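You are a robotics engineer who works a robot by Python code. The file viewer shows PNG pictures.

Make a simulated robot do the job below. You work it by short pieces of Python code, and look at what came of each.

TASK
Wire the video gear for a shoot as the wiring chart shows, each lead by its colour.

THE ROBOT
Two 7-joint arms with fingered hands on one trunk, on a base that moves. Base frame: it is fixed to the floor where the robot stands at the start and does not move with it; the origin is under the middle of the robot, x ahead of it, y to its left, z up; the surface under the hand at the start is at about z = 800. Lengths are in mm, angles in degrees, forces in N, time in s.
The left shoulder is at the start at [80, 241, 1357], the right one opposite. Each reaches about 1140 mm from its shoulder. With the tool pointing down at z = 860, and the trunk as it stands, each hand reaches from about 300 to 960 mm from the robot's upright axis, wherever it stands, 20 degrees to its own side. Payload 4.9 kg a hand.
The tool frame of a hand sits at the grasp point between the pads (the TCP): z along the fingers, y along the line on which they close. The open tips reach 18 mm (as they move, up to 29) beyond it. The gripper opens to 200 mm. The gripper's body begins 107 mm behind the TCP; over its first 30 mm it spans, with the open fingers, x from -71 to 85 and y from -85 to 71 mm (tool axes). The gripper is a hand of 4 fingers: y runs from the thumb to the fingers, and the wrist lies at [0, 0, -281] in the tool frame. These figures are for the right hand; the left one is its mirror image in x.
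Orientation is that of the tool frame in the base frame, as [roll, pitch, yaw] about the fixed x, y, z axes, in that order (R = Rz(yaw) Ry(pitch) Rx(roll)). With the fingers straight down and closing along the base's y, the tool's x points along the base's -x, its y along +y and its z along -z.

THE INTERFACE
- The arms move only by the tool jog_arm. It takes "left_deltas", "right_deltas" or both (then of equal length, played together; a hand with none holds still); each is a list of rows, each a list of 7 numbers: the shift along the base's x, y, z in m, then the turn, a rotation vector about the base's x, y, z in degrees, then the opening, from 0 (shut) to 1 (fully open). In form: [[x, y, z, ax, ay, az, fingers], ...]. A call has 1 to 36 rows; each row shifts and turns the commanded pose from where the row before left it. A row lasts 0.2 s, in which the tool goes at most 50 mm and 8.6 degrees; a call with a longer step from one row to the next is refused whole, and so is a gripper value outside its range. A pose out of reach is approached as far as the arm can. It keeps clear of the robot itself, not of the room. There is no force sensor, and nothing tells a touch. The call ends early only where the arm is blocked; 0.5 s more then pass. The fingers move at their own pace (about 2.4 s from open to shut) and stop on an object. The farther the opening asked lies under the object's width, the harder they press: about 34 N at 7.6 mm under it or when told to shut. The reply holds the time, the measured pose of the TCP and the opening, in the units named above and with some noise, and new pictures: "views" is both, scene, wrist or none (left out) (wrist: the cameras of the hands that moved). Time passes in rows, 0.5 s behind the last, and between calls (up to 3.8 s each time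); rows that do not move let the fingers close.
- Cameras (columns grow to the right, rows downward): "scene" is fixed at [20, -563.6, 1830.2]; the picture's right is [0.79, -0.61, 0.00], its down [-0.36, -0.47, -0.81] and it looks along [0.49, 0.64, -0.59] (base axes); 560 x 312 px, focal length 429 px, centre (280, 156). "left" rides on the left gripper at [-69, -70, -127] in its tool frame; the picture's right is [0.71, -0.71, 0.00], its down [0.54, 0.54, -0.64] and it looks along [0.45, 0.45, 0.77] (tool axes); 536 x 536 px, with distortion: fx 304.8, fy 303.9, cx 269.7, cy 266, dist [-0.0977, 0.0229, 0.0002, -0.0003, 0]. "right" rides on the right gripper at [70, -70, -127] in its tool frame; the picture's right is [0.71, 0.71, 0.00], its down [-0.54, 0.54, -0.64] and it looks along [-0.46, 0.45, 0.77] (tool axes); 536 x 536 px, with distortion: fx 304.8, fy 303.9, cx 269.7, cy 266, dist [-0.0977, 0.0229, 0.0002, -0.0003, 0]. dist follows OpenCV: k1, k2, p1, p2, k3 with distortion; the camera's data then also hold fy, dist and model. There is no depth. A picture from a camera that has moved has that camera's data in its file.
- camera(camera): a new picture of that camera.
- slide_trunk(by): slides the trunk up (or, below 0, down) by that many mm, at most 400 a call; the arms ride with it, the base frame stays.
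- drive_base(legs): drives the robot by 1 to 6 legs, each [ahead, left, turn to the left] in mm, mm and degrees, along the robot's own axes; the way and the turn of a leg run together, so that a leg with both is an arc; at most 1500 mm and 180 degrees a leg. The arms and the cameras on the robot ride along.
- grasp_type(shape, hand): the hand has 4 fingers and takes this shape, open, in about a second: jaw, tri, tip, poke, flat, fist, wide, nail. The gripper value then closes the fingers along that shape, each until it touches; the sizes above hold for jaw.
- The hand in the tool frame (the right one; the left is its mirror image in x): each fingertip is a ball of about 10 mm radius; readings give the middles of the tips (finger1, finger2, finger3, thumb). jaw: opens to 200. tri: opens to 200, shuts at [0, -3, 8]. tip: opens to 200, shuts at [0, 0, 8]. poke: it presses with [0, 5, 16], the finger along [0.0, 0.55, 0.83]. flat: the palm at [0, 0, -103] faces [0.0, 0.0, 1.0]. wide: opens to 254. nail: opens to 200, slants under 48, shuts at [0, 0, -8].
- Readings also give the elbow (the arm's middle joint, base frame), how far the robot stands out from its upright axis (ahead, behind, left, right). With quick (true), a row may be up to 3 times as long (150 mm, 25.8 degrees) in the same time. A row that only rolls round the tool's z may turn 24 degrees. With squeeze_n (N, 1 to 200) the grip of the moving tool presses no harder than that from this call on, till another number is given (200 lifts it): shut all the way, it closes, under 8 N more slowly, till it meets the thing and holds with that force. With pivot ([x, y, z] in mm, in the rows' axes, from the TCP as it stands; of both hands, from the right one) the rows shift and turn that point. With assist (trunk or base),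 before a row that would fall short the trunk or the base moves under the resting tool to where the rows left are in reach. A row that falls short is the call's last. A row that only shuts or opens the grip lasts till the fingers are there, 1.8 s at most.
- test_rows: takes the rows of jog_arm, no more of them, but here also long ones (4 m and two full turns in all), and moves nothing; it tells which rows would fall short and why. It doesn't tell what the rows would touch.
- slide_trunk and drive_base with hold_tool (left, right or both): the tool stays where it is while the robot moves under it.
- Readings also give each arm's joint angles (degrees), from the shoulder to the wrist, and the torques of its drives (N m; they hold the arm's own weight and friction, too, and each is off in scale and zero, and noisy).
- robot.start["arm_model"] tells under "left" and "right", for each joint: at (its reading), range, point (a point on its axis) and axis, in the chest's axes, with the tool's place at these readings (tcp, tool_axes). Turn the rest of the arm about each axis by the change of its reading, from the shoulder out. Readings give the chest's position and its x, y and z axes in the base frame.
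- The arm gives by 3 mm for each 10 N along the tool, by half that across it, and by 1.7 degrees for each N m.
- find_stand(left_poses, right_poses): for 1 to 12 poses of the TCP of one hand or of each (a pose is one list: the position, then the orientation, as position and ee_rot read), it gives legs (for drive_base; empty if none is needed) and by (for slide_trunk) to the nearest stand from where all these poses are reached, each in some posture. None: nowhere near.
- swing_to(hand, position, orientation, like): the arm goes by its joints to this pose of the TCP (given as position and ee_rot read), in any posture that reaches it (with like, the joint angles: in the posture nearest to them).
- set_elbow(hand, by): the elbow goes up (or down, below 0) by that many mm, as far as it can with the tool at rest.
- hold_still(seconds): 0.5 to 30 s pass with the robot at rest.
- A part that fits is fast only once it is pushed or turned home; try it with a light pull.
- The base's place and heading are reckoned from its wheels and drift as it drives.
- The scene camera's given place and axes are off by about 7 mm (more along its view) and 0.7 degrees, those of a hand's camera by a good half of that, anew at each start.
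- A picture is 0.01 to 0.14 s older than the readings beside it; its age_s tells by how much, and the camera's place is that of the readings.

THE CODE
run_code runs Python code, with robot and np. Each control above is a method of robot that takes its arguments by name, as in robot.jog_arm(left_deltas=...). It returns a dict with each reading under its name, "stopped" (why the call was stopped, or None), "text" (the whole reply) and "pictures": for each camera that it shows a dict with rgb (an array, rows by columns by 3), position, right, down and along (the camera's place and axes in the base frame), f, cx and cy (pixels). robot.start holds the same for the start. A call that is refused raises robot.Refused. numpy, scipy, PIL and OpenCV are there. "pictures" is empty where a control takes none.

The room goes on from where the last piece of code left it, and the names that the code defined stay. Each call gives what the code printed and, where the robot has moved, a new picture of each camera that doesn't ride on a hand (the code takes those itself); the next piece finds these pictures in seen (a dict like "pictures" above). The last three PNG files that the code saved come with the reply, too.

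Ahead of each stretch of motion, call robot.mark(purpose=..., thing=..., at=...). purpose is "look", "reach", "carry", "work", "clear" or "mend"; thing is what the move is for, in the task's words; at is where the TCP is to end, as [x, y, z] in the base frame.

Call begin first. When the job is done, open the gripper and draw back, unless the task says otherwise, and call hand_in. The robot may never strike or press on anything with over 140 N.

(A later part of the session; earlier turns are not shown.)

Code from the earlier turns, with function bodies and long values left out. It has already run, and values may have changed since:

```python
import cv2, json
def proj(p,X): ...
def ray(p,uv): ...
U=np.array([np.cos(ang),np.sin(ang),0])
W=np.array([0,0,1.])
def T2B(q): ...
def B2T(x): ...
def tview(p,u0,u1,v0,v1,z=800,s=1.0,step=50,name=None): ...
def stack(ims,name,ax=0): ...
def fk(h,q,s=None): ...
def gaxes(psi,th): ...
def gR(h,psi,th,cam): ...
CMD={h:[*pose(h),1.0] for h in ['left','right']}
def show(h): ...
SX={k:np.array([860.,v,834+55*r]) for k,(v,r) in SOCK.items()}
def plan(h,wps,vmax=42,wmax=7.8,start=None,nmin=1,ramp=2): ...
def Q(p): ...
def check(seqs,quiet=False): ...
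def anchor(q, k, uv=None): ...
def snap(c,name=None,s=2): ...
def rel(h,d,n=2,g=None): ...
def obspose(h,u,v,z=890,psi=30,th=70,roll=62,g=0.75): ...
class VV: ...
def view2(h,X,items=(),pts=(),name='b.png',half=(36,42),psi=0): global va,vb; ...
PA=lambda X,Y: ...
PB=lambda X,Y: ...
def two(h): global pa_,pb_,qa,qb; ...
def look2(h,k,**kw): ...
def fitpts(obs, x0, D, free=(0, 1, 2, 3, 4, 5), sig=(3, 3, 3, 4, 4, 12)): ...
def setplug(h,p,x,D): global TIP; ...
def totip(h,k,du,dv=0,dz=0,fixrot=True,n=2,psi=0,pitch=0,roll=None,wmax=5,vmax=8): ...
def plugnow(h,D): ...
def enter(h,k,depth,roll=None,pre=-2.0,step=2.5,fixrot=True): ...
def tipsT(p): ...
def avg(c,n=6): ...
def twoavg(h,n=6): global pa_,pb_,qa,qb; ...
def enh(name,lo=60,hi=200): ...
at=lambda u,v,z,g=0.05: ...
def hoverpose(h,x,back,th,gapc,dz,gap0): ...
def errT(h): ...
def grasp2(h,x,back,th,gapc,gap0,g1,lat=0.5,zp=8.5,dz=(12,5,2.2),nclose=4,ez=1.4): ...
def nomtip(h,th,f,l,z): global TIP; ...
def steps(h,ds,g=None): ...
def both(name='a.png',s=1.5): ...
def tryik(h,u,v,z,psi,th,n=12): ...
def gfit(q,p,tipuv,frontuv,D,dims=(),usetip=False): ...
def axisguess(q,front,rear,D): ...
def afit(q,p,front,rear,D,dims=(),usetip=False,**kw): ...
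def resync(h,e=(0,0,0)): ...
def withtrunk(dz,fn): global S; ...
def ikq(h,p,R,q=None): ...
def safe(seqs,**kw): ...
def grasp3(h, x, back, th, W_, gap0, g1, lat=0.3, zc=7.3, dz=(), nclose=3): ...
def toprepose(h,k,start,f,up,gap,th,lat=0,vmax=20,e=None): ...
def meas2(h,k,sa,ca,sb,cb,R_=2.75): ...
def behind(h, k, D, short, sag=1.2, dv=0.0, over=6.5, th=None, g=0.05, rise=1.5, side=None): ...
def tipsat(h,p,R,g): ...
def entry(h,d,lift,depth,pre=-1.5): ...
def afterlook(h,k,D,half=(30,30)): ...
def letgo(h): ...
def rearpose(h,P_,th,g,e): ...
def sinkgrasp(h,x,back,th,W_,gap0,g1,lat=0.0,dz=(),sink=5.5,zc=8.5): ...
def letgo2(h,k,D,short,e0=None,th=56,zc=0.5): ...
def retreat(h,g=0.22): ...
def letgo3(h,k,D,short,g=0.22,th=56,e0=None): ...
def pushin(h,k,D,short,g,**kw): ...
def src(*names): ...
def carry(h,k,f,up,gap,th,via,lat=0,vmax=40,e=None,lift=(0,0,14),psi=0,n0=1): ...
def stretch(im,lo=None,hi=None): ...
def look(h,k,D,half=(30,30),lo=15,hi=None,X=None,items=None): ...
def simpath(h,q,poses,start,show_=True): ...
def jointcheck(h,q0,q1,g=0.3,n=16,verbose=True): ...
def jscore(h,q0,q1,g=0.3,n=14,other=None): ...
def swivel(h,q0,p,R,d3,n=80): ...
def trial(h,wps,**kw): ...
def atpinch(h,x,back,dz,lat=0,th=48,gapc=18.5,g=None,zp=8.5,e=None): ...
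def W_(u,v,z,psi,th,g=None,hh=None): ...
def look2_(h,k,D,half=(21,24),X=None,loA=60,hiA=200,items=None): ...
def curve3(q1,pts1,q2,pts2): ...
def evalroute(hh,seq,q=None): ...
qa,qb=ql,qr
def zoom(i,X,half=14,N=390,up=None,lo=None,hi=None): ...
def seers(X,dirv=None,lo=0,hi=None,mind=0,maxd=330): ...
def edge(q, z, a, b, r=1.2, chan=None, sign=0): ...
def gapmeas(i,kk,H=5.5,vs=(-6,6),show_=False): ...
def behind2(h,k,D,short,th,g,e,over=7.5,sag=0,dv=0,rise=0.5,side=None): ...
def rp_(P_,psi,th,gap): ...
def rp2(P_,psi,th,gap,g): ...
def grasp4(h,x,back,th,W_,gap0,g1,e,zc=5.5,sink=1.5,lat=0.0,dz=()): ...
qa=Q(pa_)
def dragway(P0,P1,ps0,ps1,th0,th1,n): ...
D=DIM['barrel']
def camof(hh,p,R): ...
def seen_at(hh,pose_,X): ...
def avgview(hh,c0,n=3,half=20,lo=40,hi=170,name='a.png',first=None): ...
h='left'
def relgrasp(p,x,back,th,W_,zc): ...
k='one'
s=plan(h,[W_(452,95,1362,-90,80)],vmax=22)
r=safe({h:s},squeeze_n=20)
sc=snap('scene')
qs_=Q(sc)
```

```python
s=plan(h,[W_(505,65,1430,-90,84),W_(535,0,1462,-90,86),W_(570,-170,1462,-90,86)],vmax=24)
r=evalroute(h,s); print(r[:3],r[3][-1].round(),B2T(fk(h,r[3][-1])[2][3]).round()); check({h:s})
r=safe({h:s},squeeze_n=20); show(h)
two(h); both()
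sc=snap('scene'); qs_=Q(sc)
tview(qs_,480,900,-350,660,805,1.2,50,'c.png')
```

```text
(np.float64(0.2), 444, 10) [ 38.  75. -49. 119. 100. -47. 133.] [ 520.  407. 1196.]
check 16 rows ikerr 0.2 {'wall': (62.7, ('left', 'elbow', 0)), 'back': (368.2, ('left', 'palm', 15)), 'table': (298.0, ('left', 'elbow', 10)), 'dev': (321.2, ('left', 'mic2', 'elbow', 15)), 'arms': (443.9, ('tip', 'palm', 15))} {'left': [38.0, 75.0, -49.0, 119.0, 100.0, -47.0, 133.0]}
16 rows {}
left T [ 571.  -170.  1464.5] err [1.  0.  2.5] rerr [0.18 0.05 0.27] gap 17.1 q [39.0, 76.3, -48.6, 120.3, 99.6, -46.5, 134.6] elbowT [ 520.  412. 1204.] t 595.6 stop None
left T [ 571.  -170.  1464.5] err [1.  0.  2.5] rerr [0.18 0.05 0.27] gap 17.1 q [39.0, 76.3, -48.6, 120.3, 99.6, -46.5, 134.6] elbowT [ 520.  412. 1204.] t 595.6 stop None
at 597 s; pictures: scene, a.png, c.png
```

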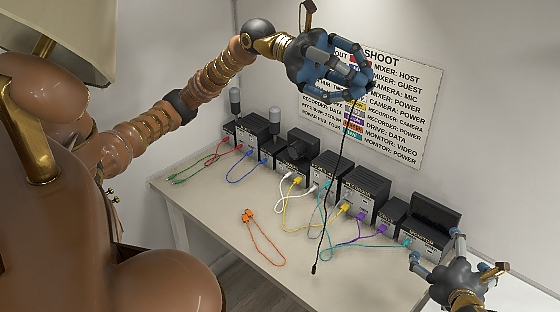

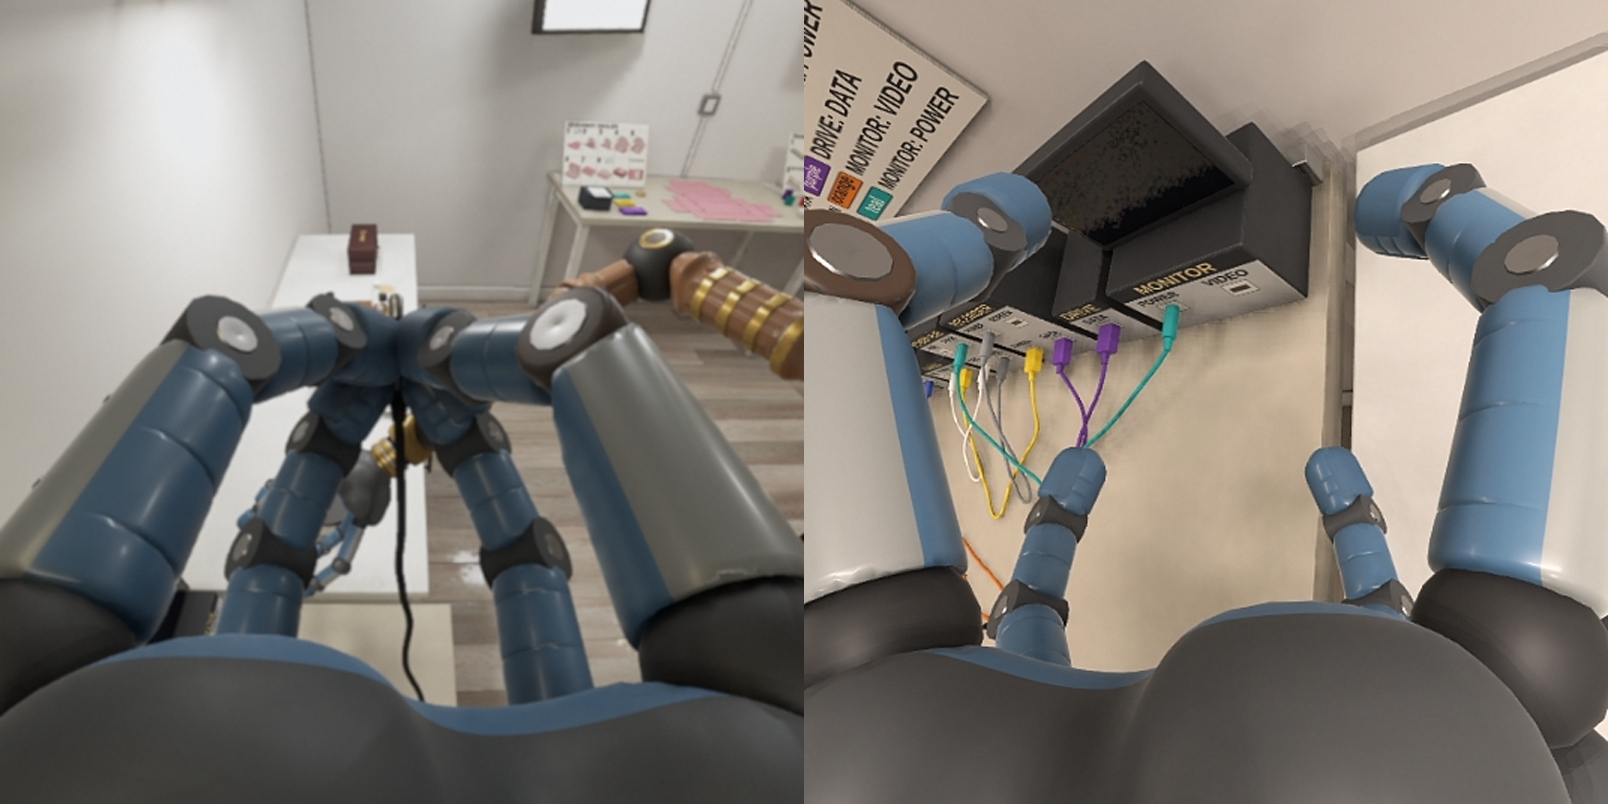

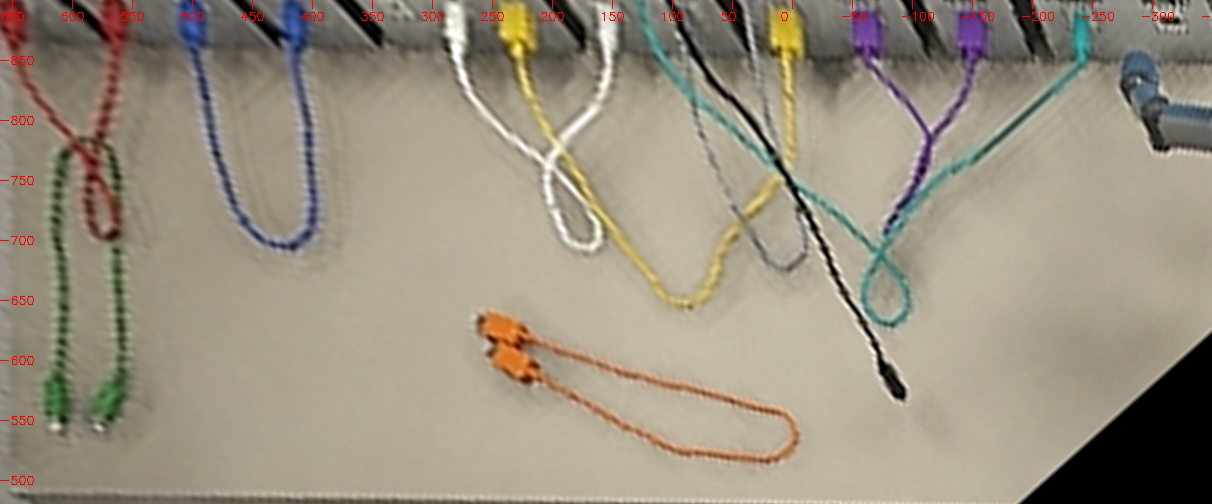

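```python
ims=[];pcs=[]
for i in range(4):
    sc=snap('scene'); pr=snap('right'); pcs.append((sc,pr))
    ims.append(np.vstack([cv2.resize(sc['rgb'][232:312,285:365],None,fx=5,fy=5,interpolation=cv2.INTER_CUBIC),cv2.resize(pr['rgb'][340:470,90:220],(400,400),interpolation=cv2.INTER_CUBIC)]))
stack(ims,'a.png',1)
print(proj(Q(pr),T2B([570,-165,830])),proj(Q(sc),T2B([570,-165,830])))
```

```text
[188.43177431 432.4421306 ] [332.50370213 281.16899559]
at 601 s; pictures: a.png
```

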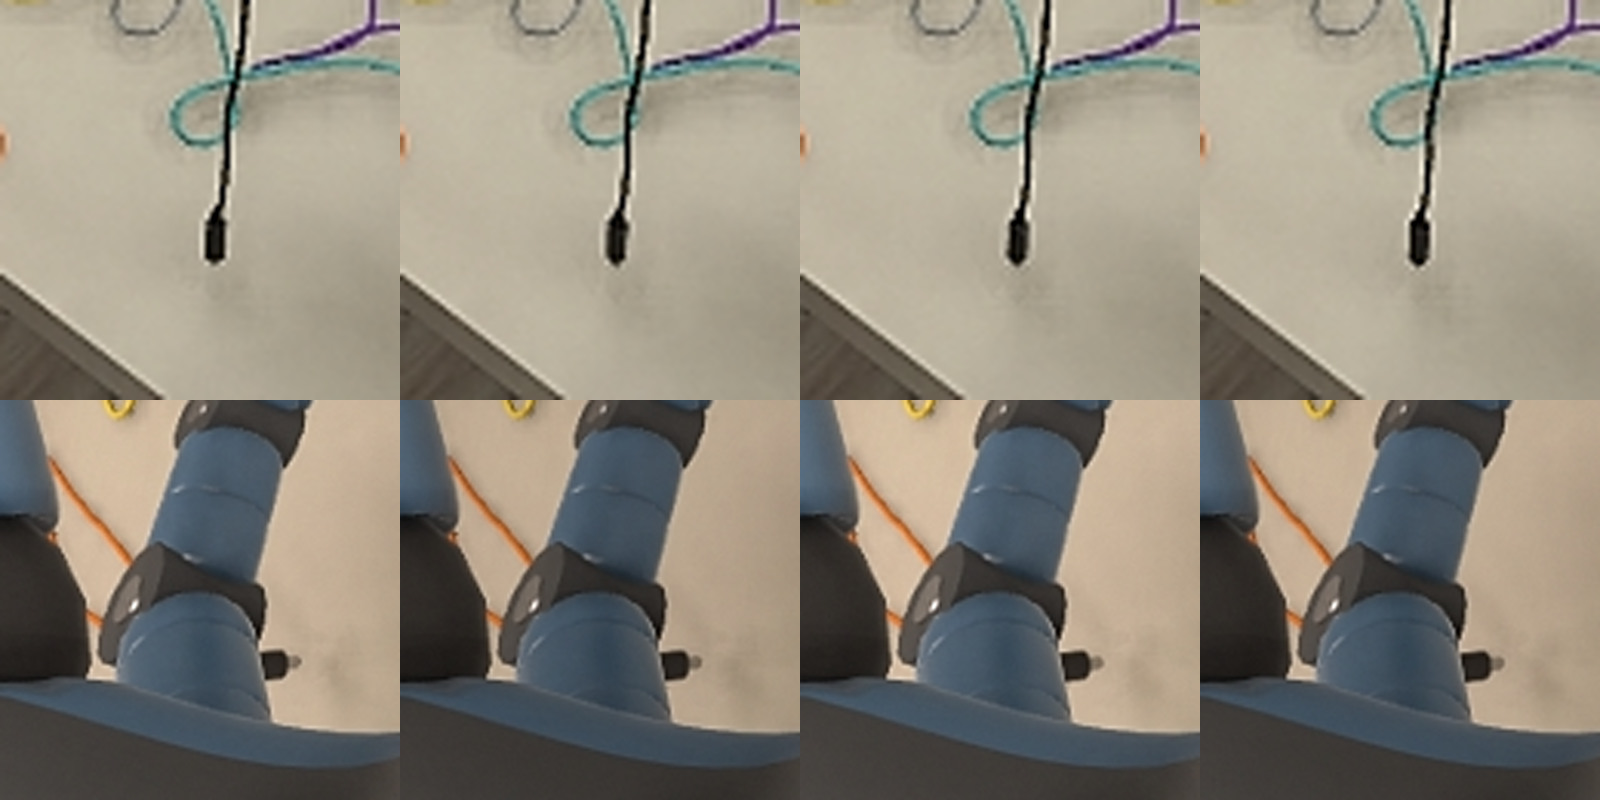

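```python
s=plan(h,[W_(573,-168,1440,-90,84),W_(575,-145,1412,-90,82),W_(580,-80,1365,-86,78),W_(595,40,1250,-72,68),W_(640,140,1110,-48,56),W_(700,160,1030,-28,49)],vmax=30,wmax=6.5)
r=evalroute(h,s); print(r[:3],r[3][-1].round(),B2T(fk(h,r[3][-1])[2][3]).round()); check({h:s})
r=safe({h:s},squeeze_n=20); show(h)
two(h); both()
sc=snap('scene'); qs_=Q(sc)
tview(qs_,480,900,-350,660,805,1.2,50,'c.png')
```

```text
(np.float64(0.0), 420, 8) [ 79.  53. -82. 136.  44. -77. 160.] [ 285.  544. 1016.]
check 21 rows ikerr 0.0 {'wall': (25.5, ('left', 'elbow', 15)), 'back': (269.7, ('left', 'tip', 20)), 'table': (206.9, ('left', 'tip', 20)), 'dev': (156.7, ('left', 'hub', 'tip', 20)), 'arms': (419.6, ('tip', 'palm', 2))} {'left': [79.0, 53.0, -82.0, 136.0, 44.0, -77.0, 160.0]}
21 rows {}
left T [ 700.8  161.  1033.5] err [0.8 1.  3.5] rerr [-0.03 -0.07  0.03] gap 17.1 q [77.9, 48.1, -78.1, 136.6, 43.7, -81.1, 157.2] elbowT [285. 523. 990.] t 608.8 stop None
left T [ 700.8  161.  1033.5] err [0.8 1.  3.5] rerr [-0.03 -0.07  0.03] gap 17.1 q [77.9, 48.1, -78.1, 136.6, 43.7, -81.1, 157.2] elbowT [285. 523. 990.] t 608.8 stop None
at 610 s; pictures: scene, a.png, c.png
```

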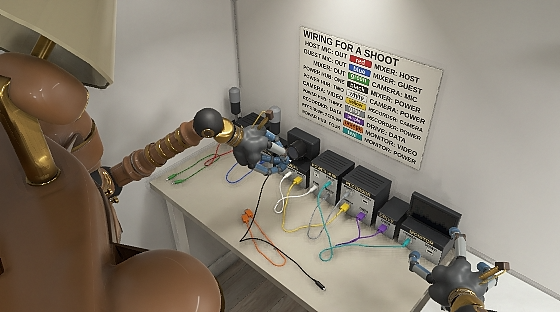

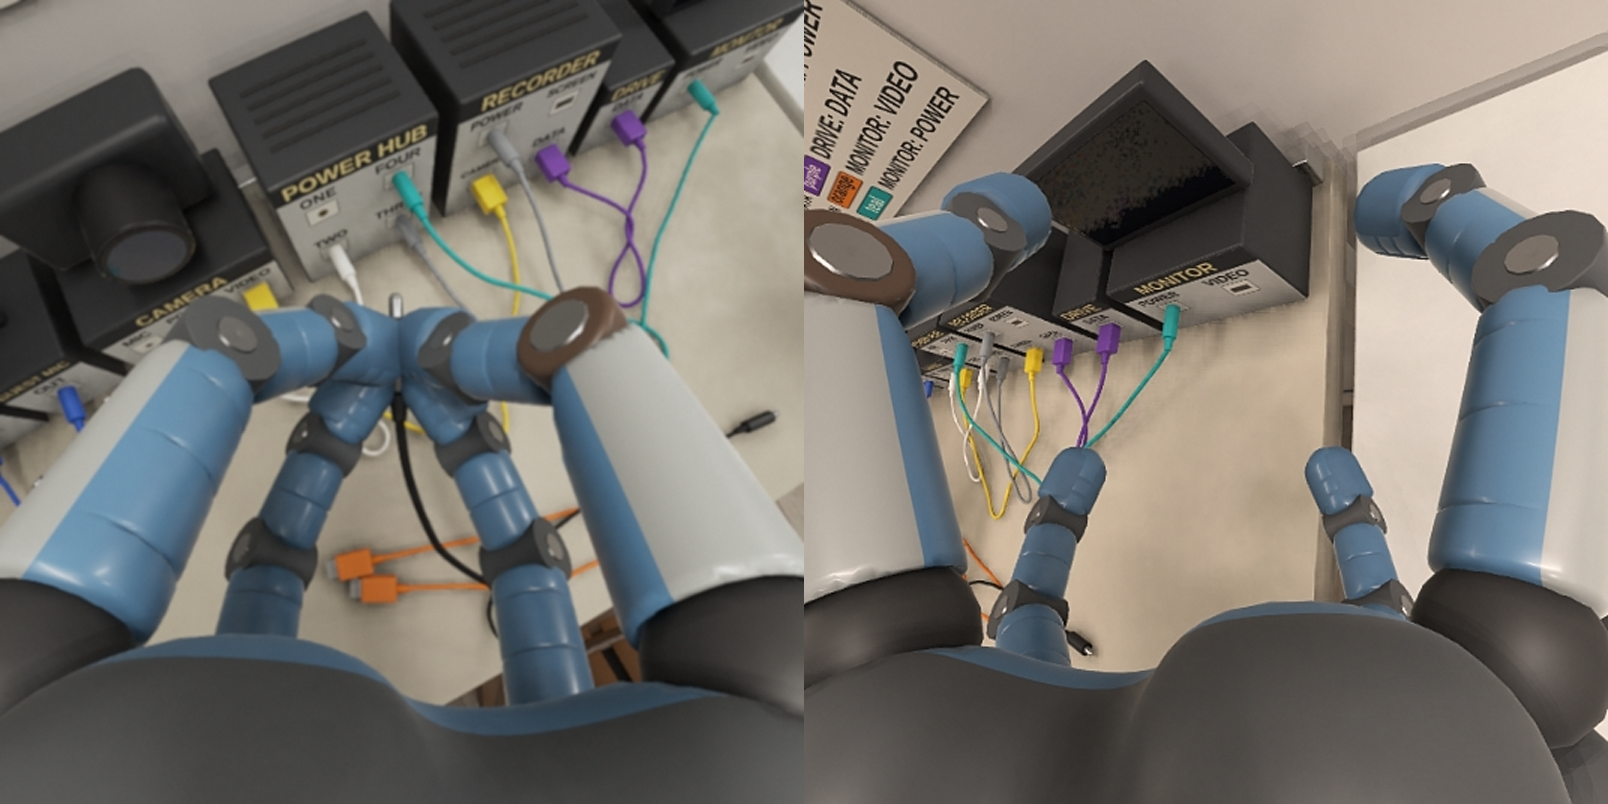

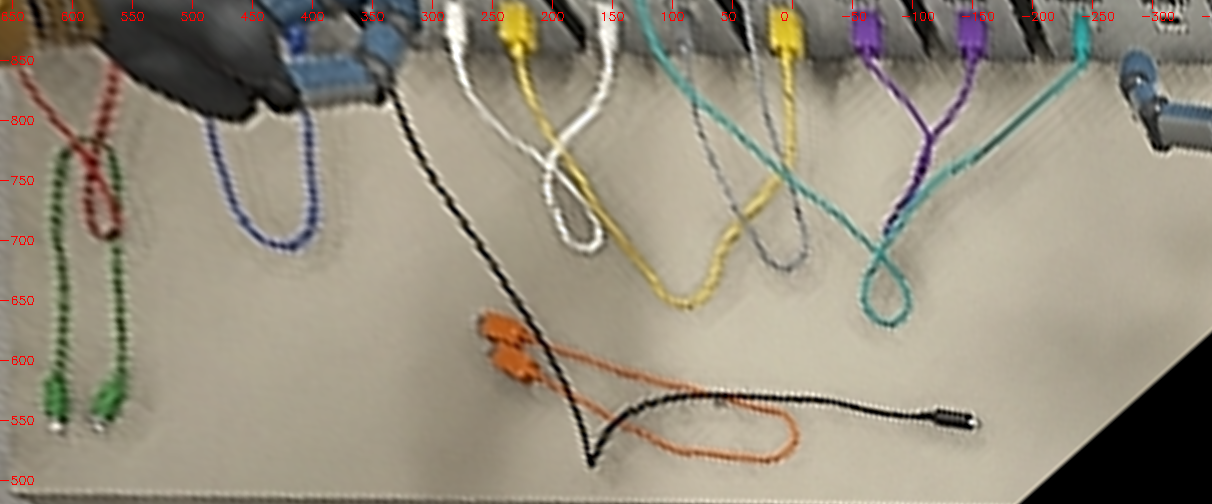

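```python
e=np.array([0.3,0.0,1.5]); R=gR(h,0,42,'top')
p=T2B(SX[k]+[-6-30.5,0,12]-e)
sL=plan(h,[W_(765,147,960,-8,44),(p-U*12+W*3,R,None)],vmax=30,wmax=6)
sL+=[(p-U*4+W*0.5,R,sL[-1][2]),(p,R,sL[-1][2])]
oR=obspose('right',775,-28,945,g=0.72)
sR=plan('right',[obspose('right',745,-200,985,psi=30,th=68,roll=54,g=0.72),oR],vmax=38)
r=evalroute(h,sL); print(r[:3],r[3][-1].round()); r=evalroute('right',sR); print(r[:3],r[3][-1].round())
r=safe({'left':sL,'right':sR},squeeze_n=20); show('left'); show('right')
look(h,k,D,half=(22,24),X=T2B(SX[k]+[-10,0,0]),items=[]); both()
```

```text
(np.float64(0.1), 386, 0) [ 52.  36. -68. 113.  11. -88. 172.]
(np.float64(0.0), 102, 31) [  37.   63. -102.  108.    2.  -38.  -97.]
11 rows {}
left T [818.7 140.4 906.3] err [0.2 0.7 0.6] rerr [-0.04  0.01  0.11] gap 17.1 q [42.1, 26.1, -51.4, 114.2, 4.6, -90.7, 160.3] elbowT [325. 312. 890.] t 615.0 stop None
right T [775.  -25.9 944.8] err [ 0.   2.1 -0.2] rerr [ 0.14 -0.19 -0.5 ] gap 143.4 q [37.9, 62.5, -101.5, 109.6, 1.4, -39.4, -97.5] elbowT [ 333. -516. 1068.] t 615.0 stop None
left T [818.7 140.4 906.3] err [0.2 0.7 0.6] rerr [-0.04  0.01  0.11] gap 17.1 q [42.1, 26.1, -51.4, 114.2, 4.6, -90.7, 160.3] elbowT [325. 312. 890.] t 615.0 stop None
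right T [775.  -25.9 944.8] err [ 0.   2.1 -0.2] rerr [ 0.14 -0.19 -0.5 ] gap 143.4 q [37.9, 62.5, -101.5, 109.6, 1.4, -39.4, -97.5] elbowT [ 333. -516. 1068.] t 615.0 stop None
[[-9.0, 0.1, 2.1], [-2.3, 13.4, 5.6], [11.8, -2.5, 4.8], [-0.7, -11.1, 3.8]]
[[824.8, 146.8, 908.9], [816.6, 151.5, 896.9], [817.1, 130.3, 898.3], [827.5, 133.1, 909.1]]
at 615 s; pictures: scene, b.png, a.png
```

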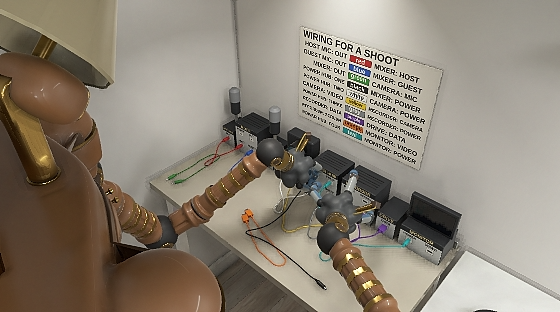

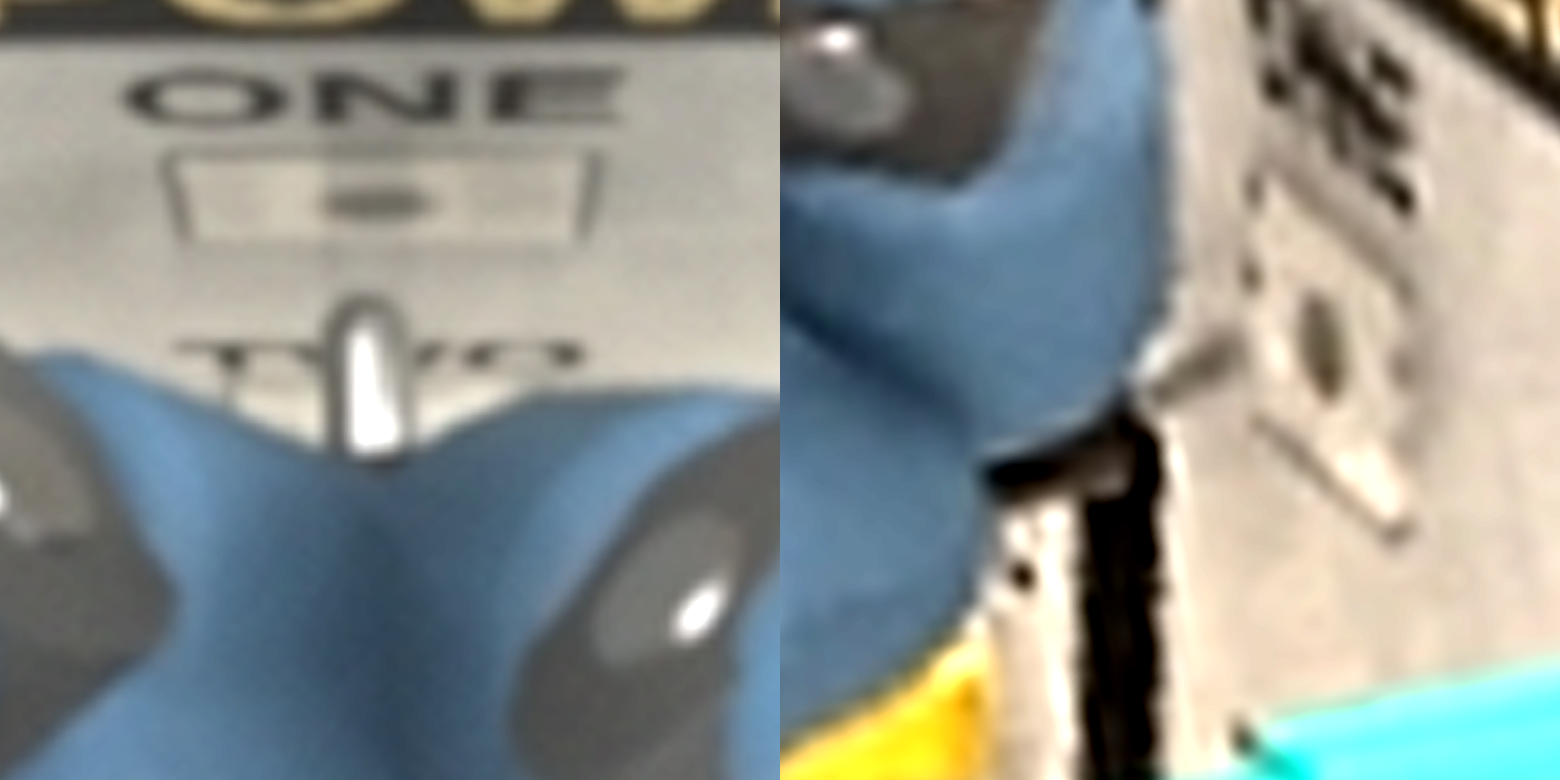

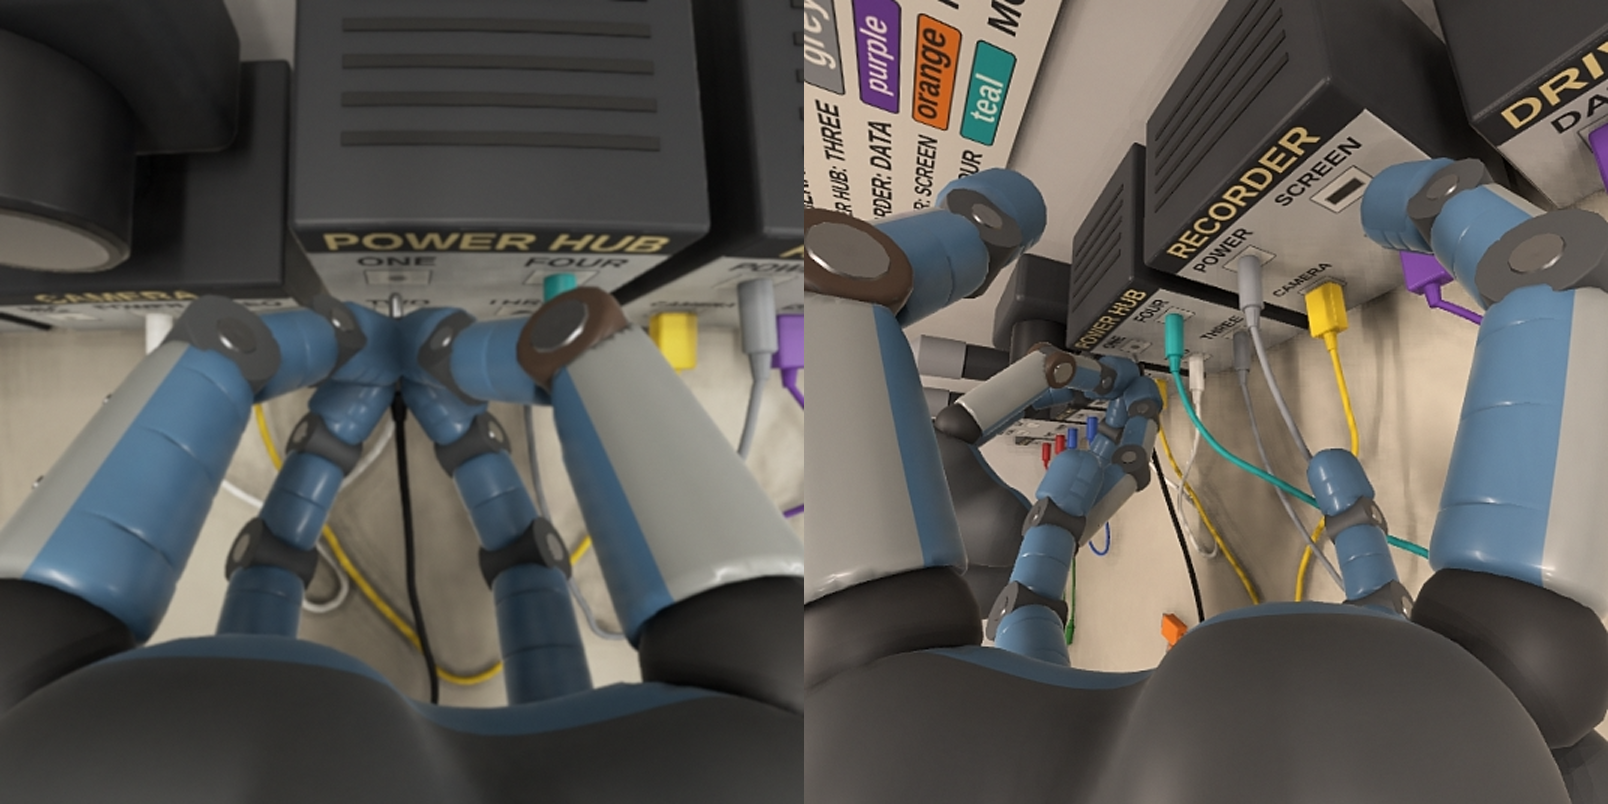

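```python
d=meas2(h,k,(381,202),(367,335),(1321,345),(1208,336))
it=[(np.r_[SX[k]+d-[9.7,0,0],0,0,0],D)]
ql=anchor(qa,k,PA(381,202)); qr=anchor(qb,k,PB(1321,345))
va=VV(ql,T2B(SX[k]+[-14,0,0]),24,up=gaxes(0,0)[0]); vb=VV(qr,T2B(SX[k]+[-14,0,0]),26)
stack([va.img(it),stretch(vb.img(it,gain=False),15,220)],'b.png',1)
```

```text
anchor one [0.94 1.88] 1.0
anchor one [1.16 0.29] 1.0
tip-socket [-5.02  0.65  1.44] [array([ 0.2, -0.8]), array([0. , 0.4])] tip-tcp [31.6 -0.1 -9.6]
anchor one [0.94 1.88] 1.0
anchor one [1.16 0.29] 1.0
at 615 s; pictures: b.png
```

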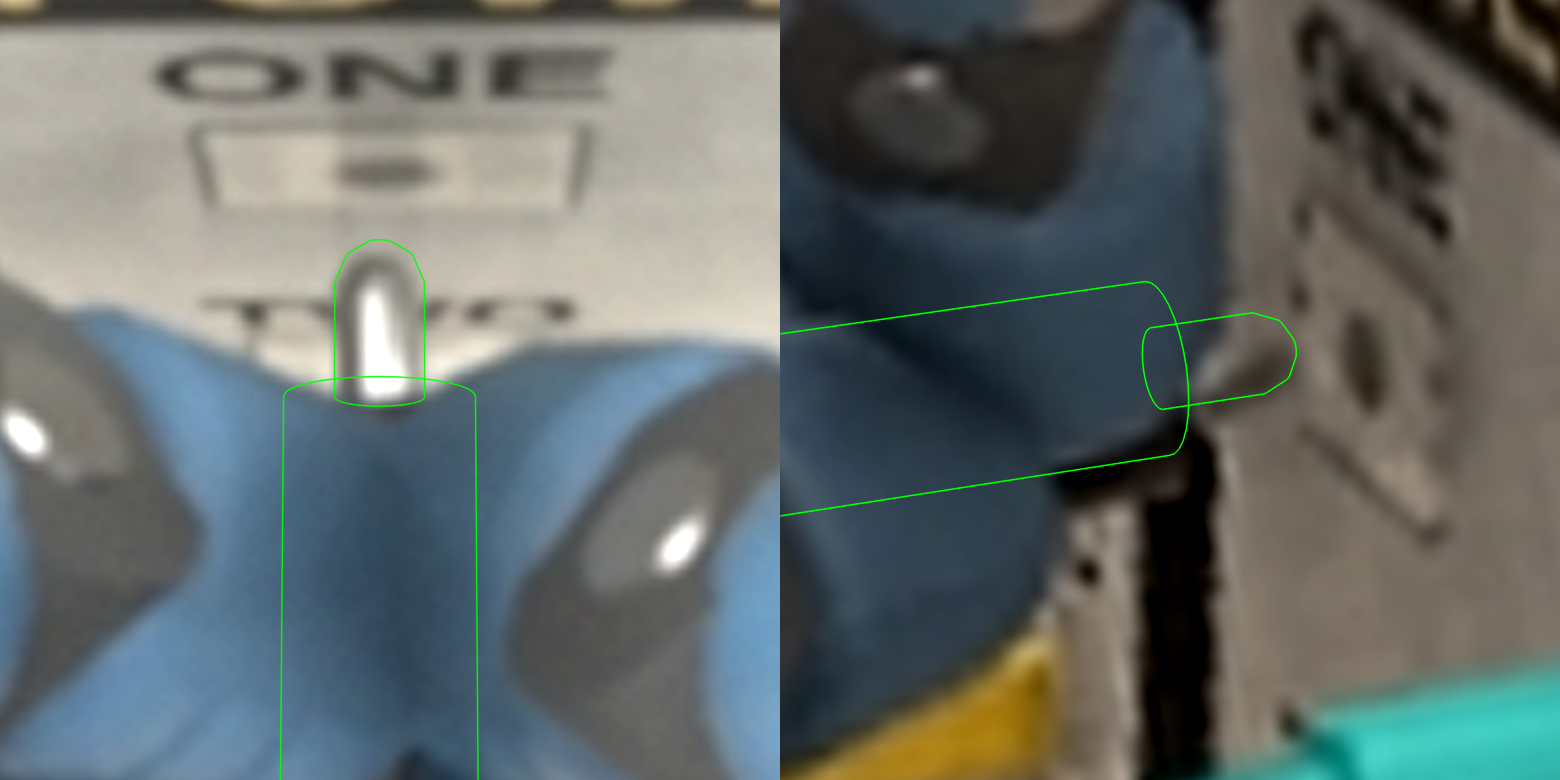

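```python
d=np.array([-5.5,0.65,1.1])
robot.mark(purpose='work',thing='black plug into the power hub ONE socket',at=[float(a) for a in T2B(SX[k]+[-18,0,13])])
s=entry(h,d,4.5,12)
r=safe({h:s},squeeze_n=20); show(h)
it=[(np.r_[SX[k]+[-4,0,0],0,0,0],D)]
look(h,k,D,half=(34,34),X=T2B(SX[k]+[-22,0,0]),items=it)
```

```text
7 rows {'dev': (-3.5, ('left', 'hub', 'tip', 6))}
left T [834.5 141.8 909.4] err [-1.5  0.8  0.3] rerr [-0.07  0.14  0.06] gap 13.3 q [40.6, 28.3, -50.1, 111.6, 5.8, -90.2, 160.7] elbowT [337. 319. 902.] t 617.3 stop None
left T [834.5 141.8 909.4] err [-1.5  0.8  0.3] rerr [-0.07  0.14  0.06] gap 13.3 q [40.6, 28.3, -50.1, 111.6, 5.8, -90.2, 160.7] elbowT [337. 319. 902.] t 617.3 stop None
[[-9.3, 0.0, 3.4], [-2.3, 13.4, 5.6], [12.6, -3.3, 6.3], [-0.4, -9.3, 5.3]]
[[841.7, 148.4, 911.2], [832.4, 152.9, 900.0], [833.8, 130.6, 900.3], [843.2, 135.5, 910.0]]
at 618 s; pictures: scene, b.png
```

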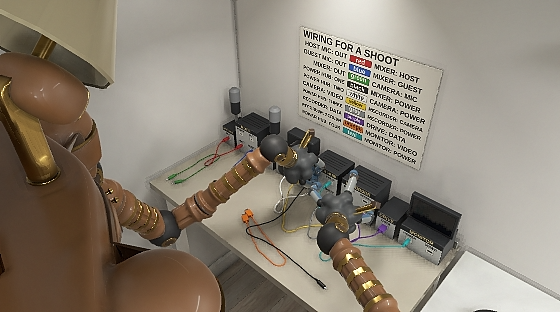

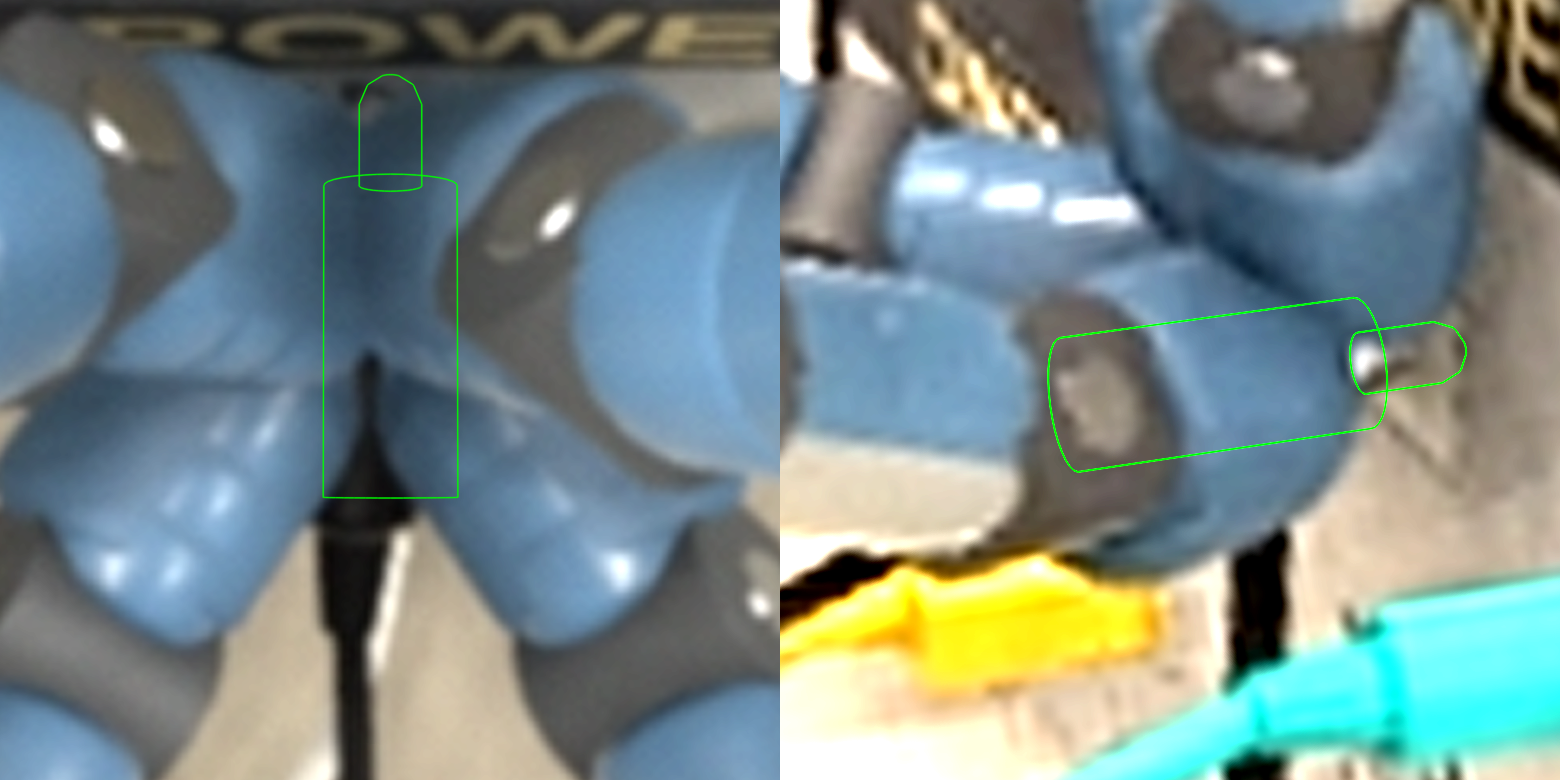

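```python
s=steps(h,[(0.3,-2.0,0.2),(1.4,-2.4,0.5),(2.4,-2.4,0.6)])
r=safe({h:s},squeeze_n=20); show(h)
look(h,k,D,half=(34,34),X=T2B(SX[k]+[-22,0,0]),items=it)
```

```text
3 rows {'dev': (-5.9, ('left', 'hub', 'tip', 2))}
left T [837.  139.9 911.5] err [-1.4  1.3  1.8] rerr [-0.04  0.34  0.05] gap 12.1 q [40.1, 28.7, -49.9, 111.1, 6.0, -90.2, 161.0] elbowT [340. 317. 902.] t 619.2 stop None
left T [837.  139.9 911.5] err [-1.4  1.3  1.8] rerr [-0.04  0.34  0.05] gap 12.1 q [40.1, 28.7, -49.9, 111.1, 6.0, -90.2, 161.0] elbowT [340. 317. 902.] t 619.2 stop None
[[-9.3, 0.3, 5.3], [-0.3, 12.3, 7.0], [12.6, -3.3, 6.3], [0.0, -9.3, 4.8]]
[[845.3, 146.7, 911.8], [835.3, 148.8, 900.6], [836.3, 128.6, 902.4], [845.1, 133.3, 912.3]]
at 619 s; pictures: scene, b.png
```

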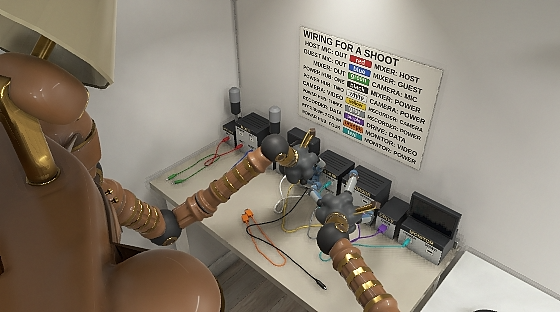

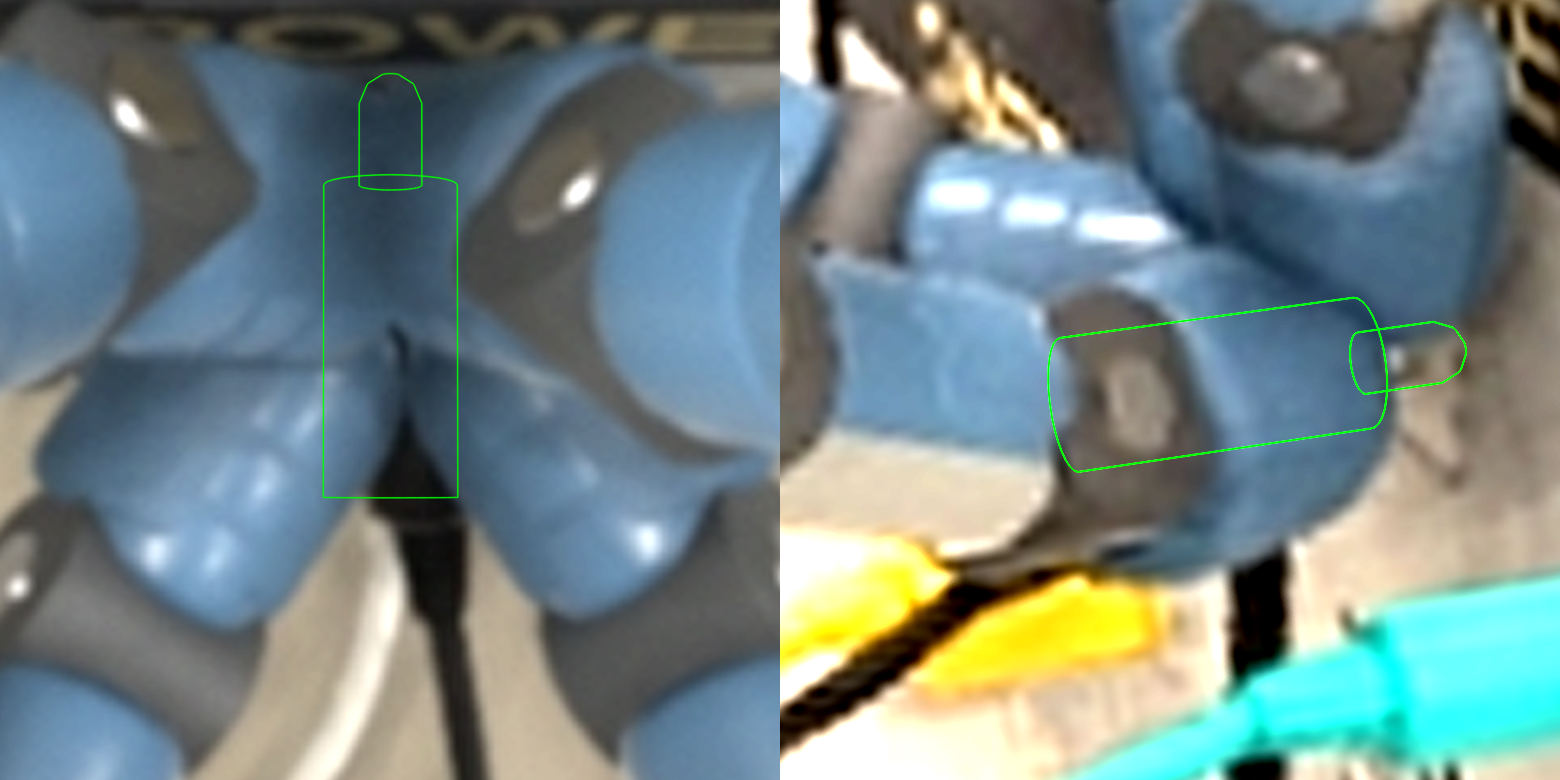

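```python
def curve3(ptsA,ptsB):
    # each point of view A against the polyline of view B
    out=[]
    for a in ptsA:
        ra=ray(qa,PA(*a)); best=None
        B_=np.array([PB(*b) for b in ptsB]); 
        for t in np.arange(120,260,0.25):
            X=qa['position']+ra/np.linalg.norm(ra)*t; uv=proj(qb,X)
            for i in range(len(B_)-1):
                dd=B_[i+1]-B_[i]; s_=np.clip((uv-B_[i])@dd/(dd@dd),-1.5 if i==0 else 0,1); e_=np.linalg.norm(B_[i]+s_*dd-uv)
                if best is None or e_<best[0]: best=(e_,X,s_)
        out.append(B2T(best[1])-SX[k]); print(a,out[-1].round(1),round(best[0],2),round(best[2],2))
curve3([(440,622),(455,700),(468,778)],[(1050,575),(950,610),(780,740)])
view2(h,T2B(SX[k]+[-40,0,-10]),items=it,half=(55,55))
g=vb.img(gain=False); stack([va.img(it),stretch(vb.img(it,gain=False),5,170)],'b.png',1)
```

```text
(440, 622) [-43.2  -4.5 -15.6] 0.06 0.95
(455, 700) [-50.9  -6.  -19.1] 0.02 0.44
(468, 778) [-59.   -7.3 -23.4] 0.0 0.95
at 619 s; pictures: b.png
```

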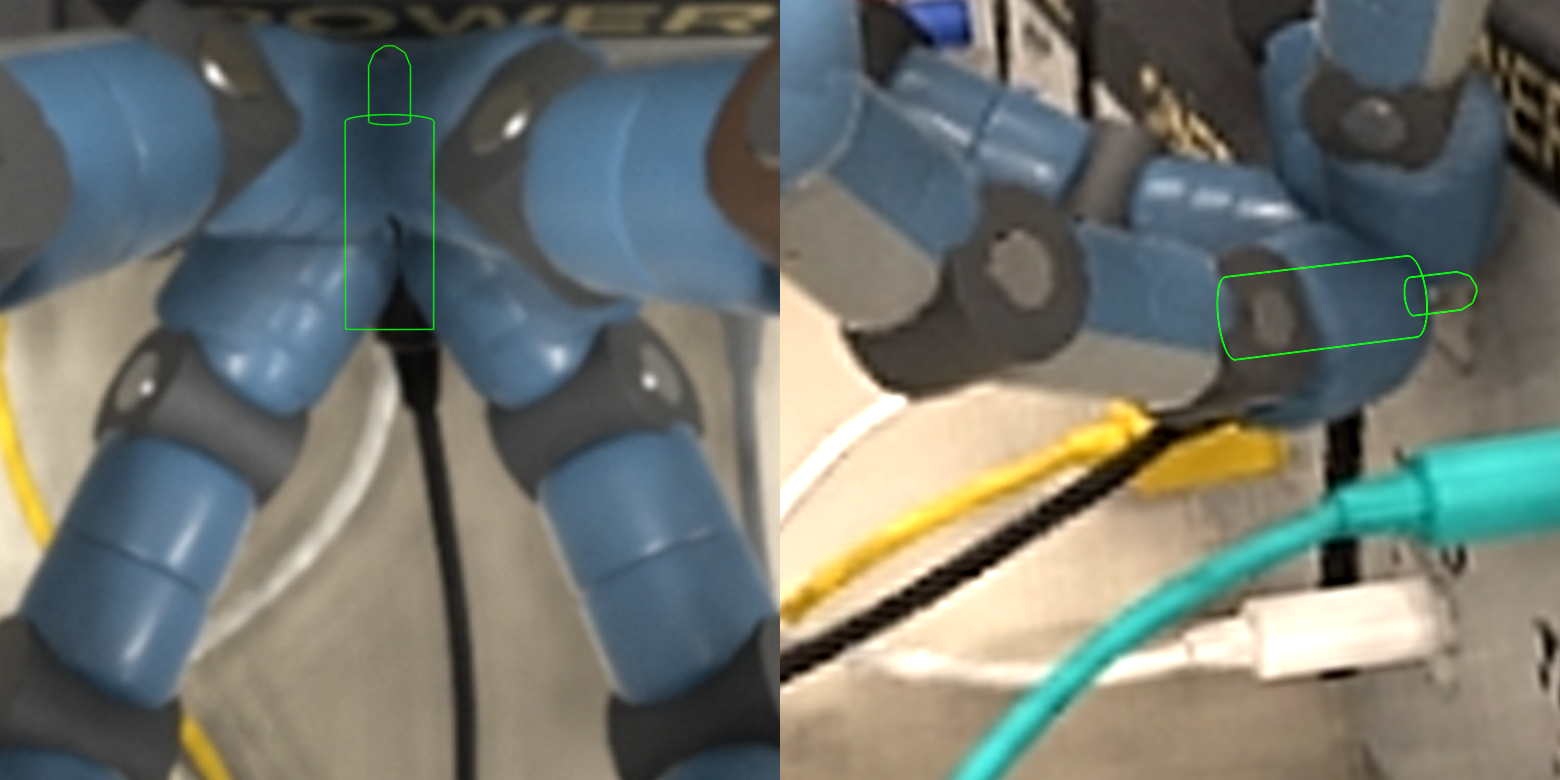

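```python
robot.mark(purpose='mend',thing='black plug, tilted in the power hub ONE socket',at=[float(a) for a in CMD[h][0]+W*7])
s=steps(h,[(0,0.5,2.2),(0.2,1.0,4.6),(0.4,1.3,6.8)])
r=safe({h:s},squeeze_n=20); show(h)
look(h,k,D,half=(45,45),X=T2B(SX[k]+[-30,0,-5]),items=it)
```

```text
3 rows {'dev': (-6.3, ('left', 'hub', 'tip', 2))}
left T [838.7 139.7 917.6] err [-0.1 -0.2  1.1] rerr [-0.17  0.   -0.04] gap 12.6 q [39.9, 29.2, -49.4, 111.5, 6.2, -90.7, 161.0] elbowT [342. 320. 904.] t 620.1 stop None
left T [838.7 139.7 917.6] err [-0.1 -0.2  1.1] rerr [-0.17  0.   -0.04] gap 12.6 q [39.9, 29.2, -49.4, 111.5, 6.2, -90.7, 161.0] elbowT [342. 320. 904.] t 620.1 stop None
[[-8.1, 2.3, 3.9], [3.8, 10.5, 4.6], [11.3, -1.0, 6.4], [0.3, -9.5, 4.1]]
[[844.4, 147.0, 917.4], [834.3, 144.4, 907.4], [837.6, 131.0, 908.0], [846.3, 132.8, 918.9]]
at 620 s; pictures: scene, b.png
```

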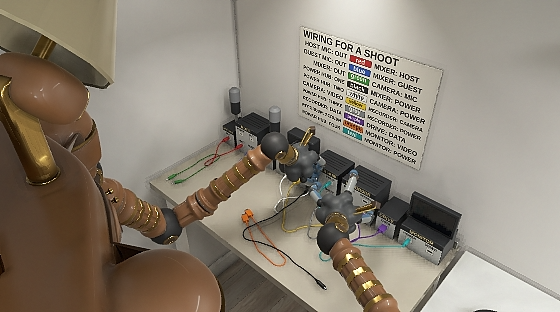

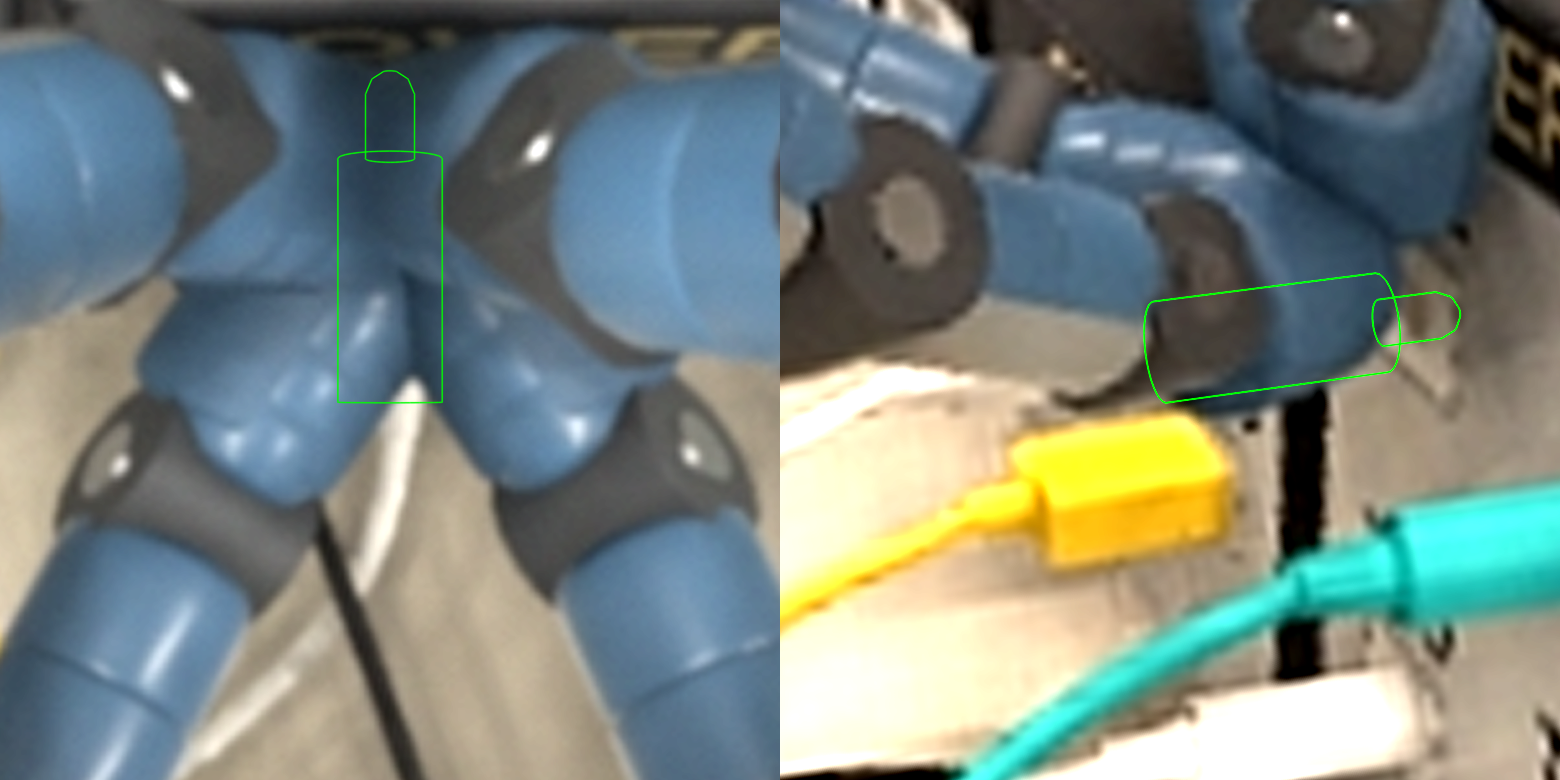

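```python
s=steps(h,[(-8,0,1),(-30,0,10),(-58,0,25)],g=0.5)
robot.mark(purpose='mend',thing='fallen black plug',at=[float(a) for a in s[-1][0]])
r=safe({h:s},squeeze_n=20); show(h)
two(h); both()
sc=snap('scene'); qs_=Q(sc)
tview(qs_,480,900,-350,660,805,1.2,50,'c.png')
```

```text
3 rows {'dev': (-10.0, ('left', 'hub', 'tip', 0))}
left T [780.3 141.7 942.7] err [-0.5  1.7  1.2] rerr [-0.17 -0.33  0.02] gap 99.0 q [42.4, 24.9, -50.6, 122.0, 4.3, -97.6, 159.5] elbowT [312. 312. 885.] t 621.4 stop None
left T [780.3 141.7 942.7] err [-0.5  1.7  1.2] rerr [-0.17 -0.33  0.02] gap 99.0 q [42.4, 24.9, -50.6, 122.0, 4.3, -97.6, 159.5] elbowT [312. 312. 885.] t 621.4 stop None
at 621 s; pictures: scene, a.png, c.png
```

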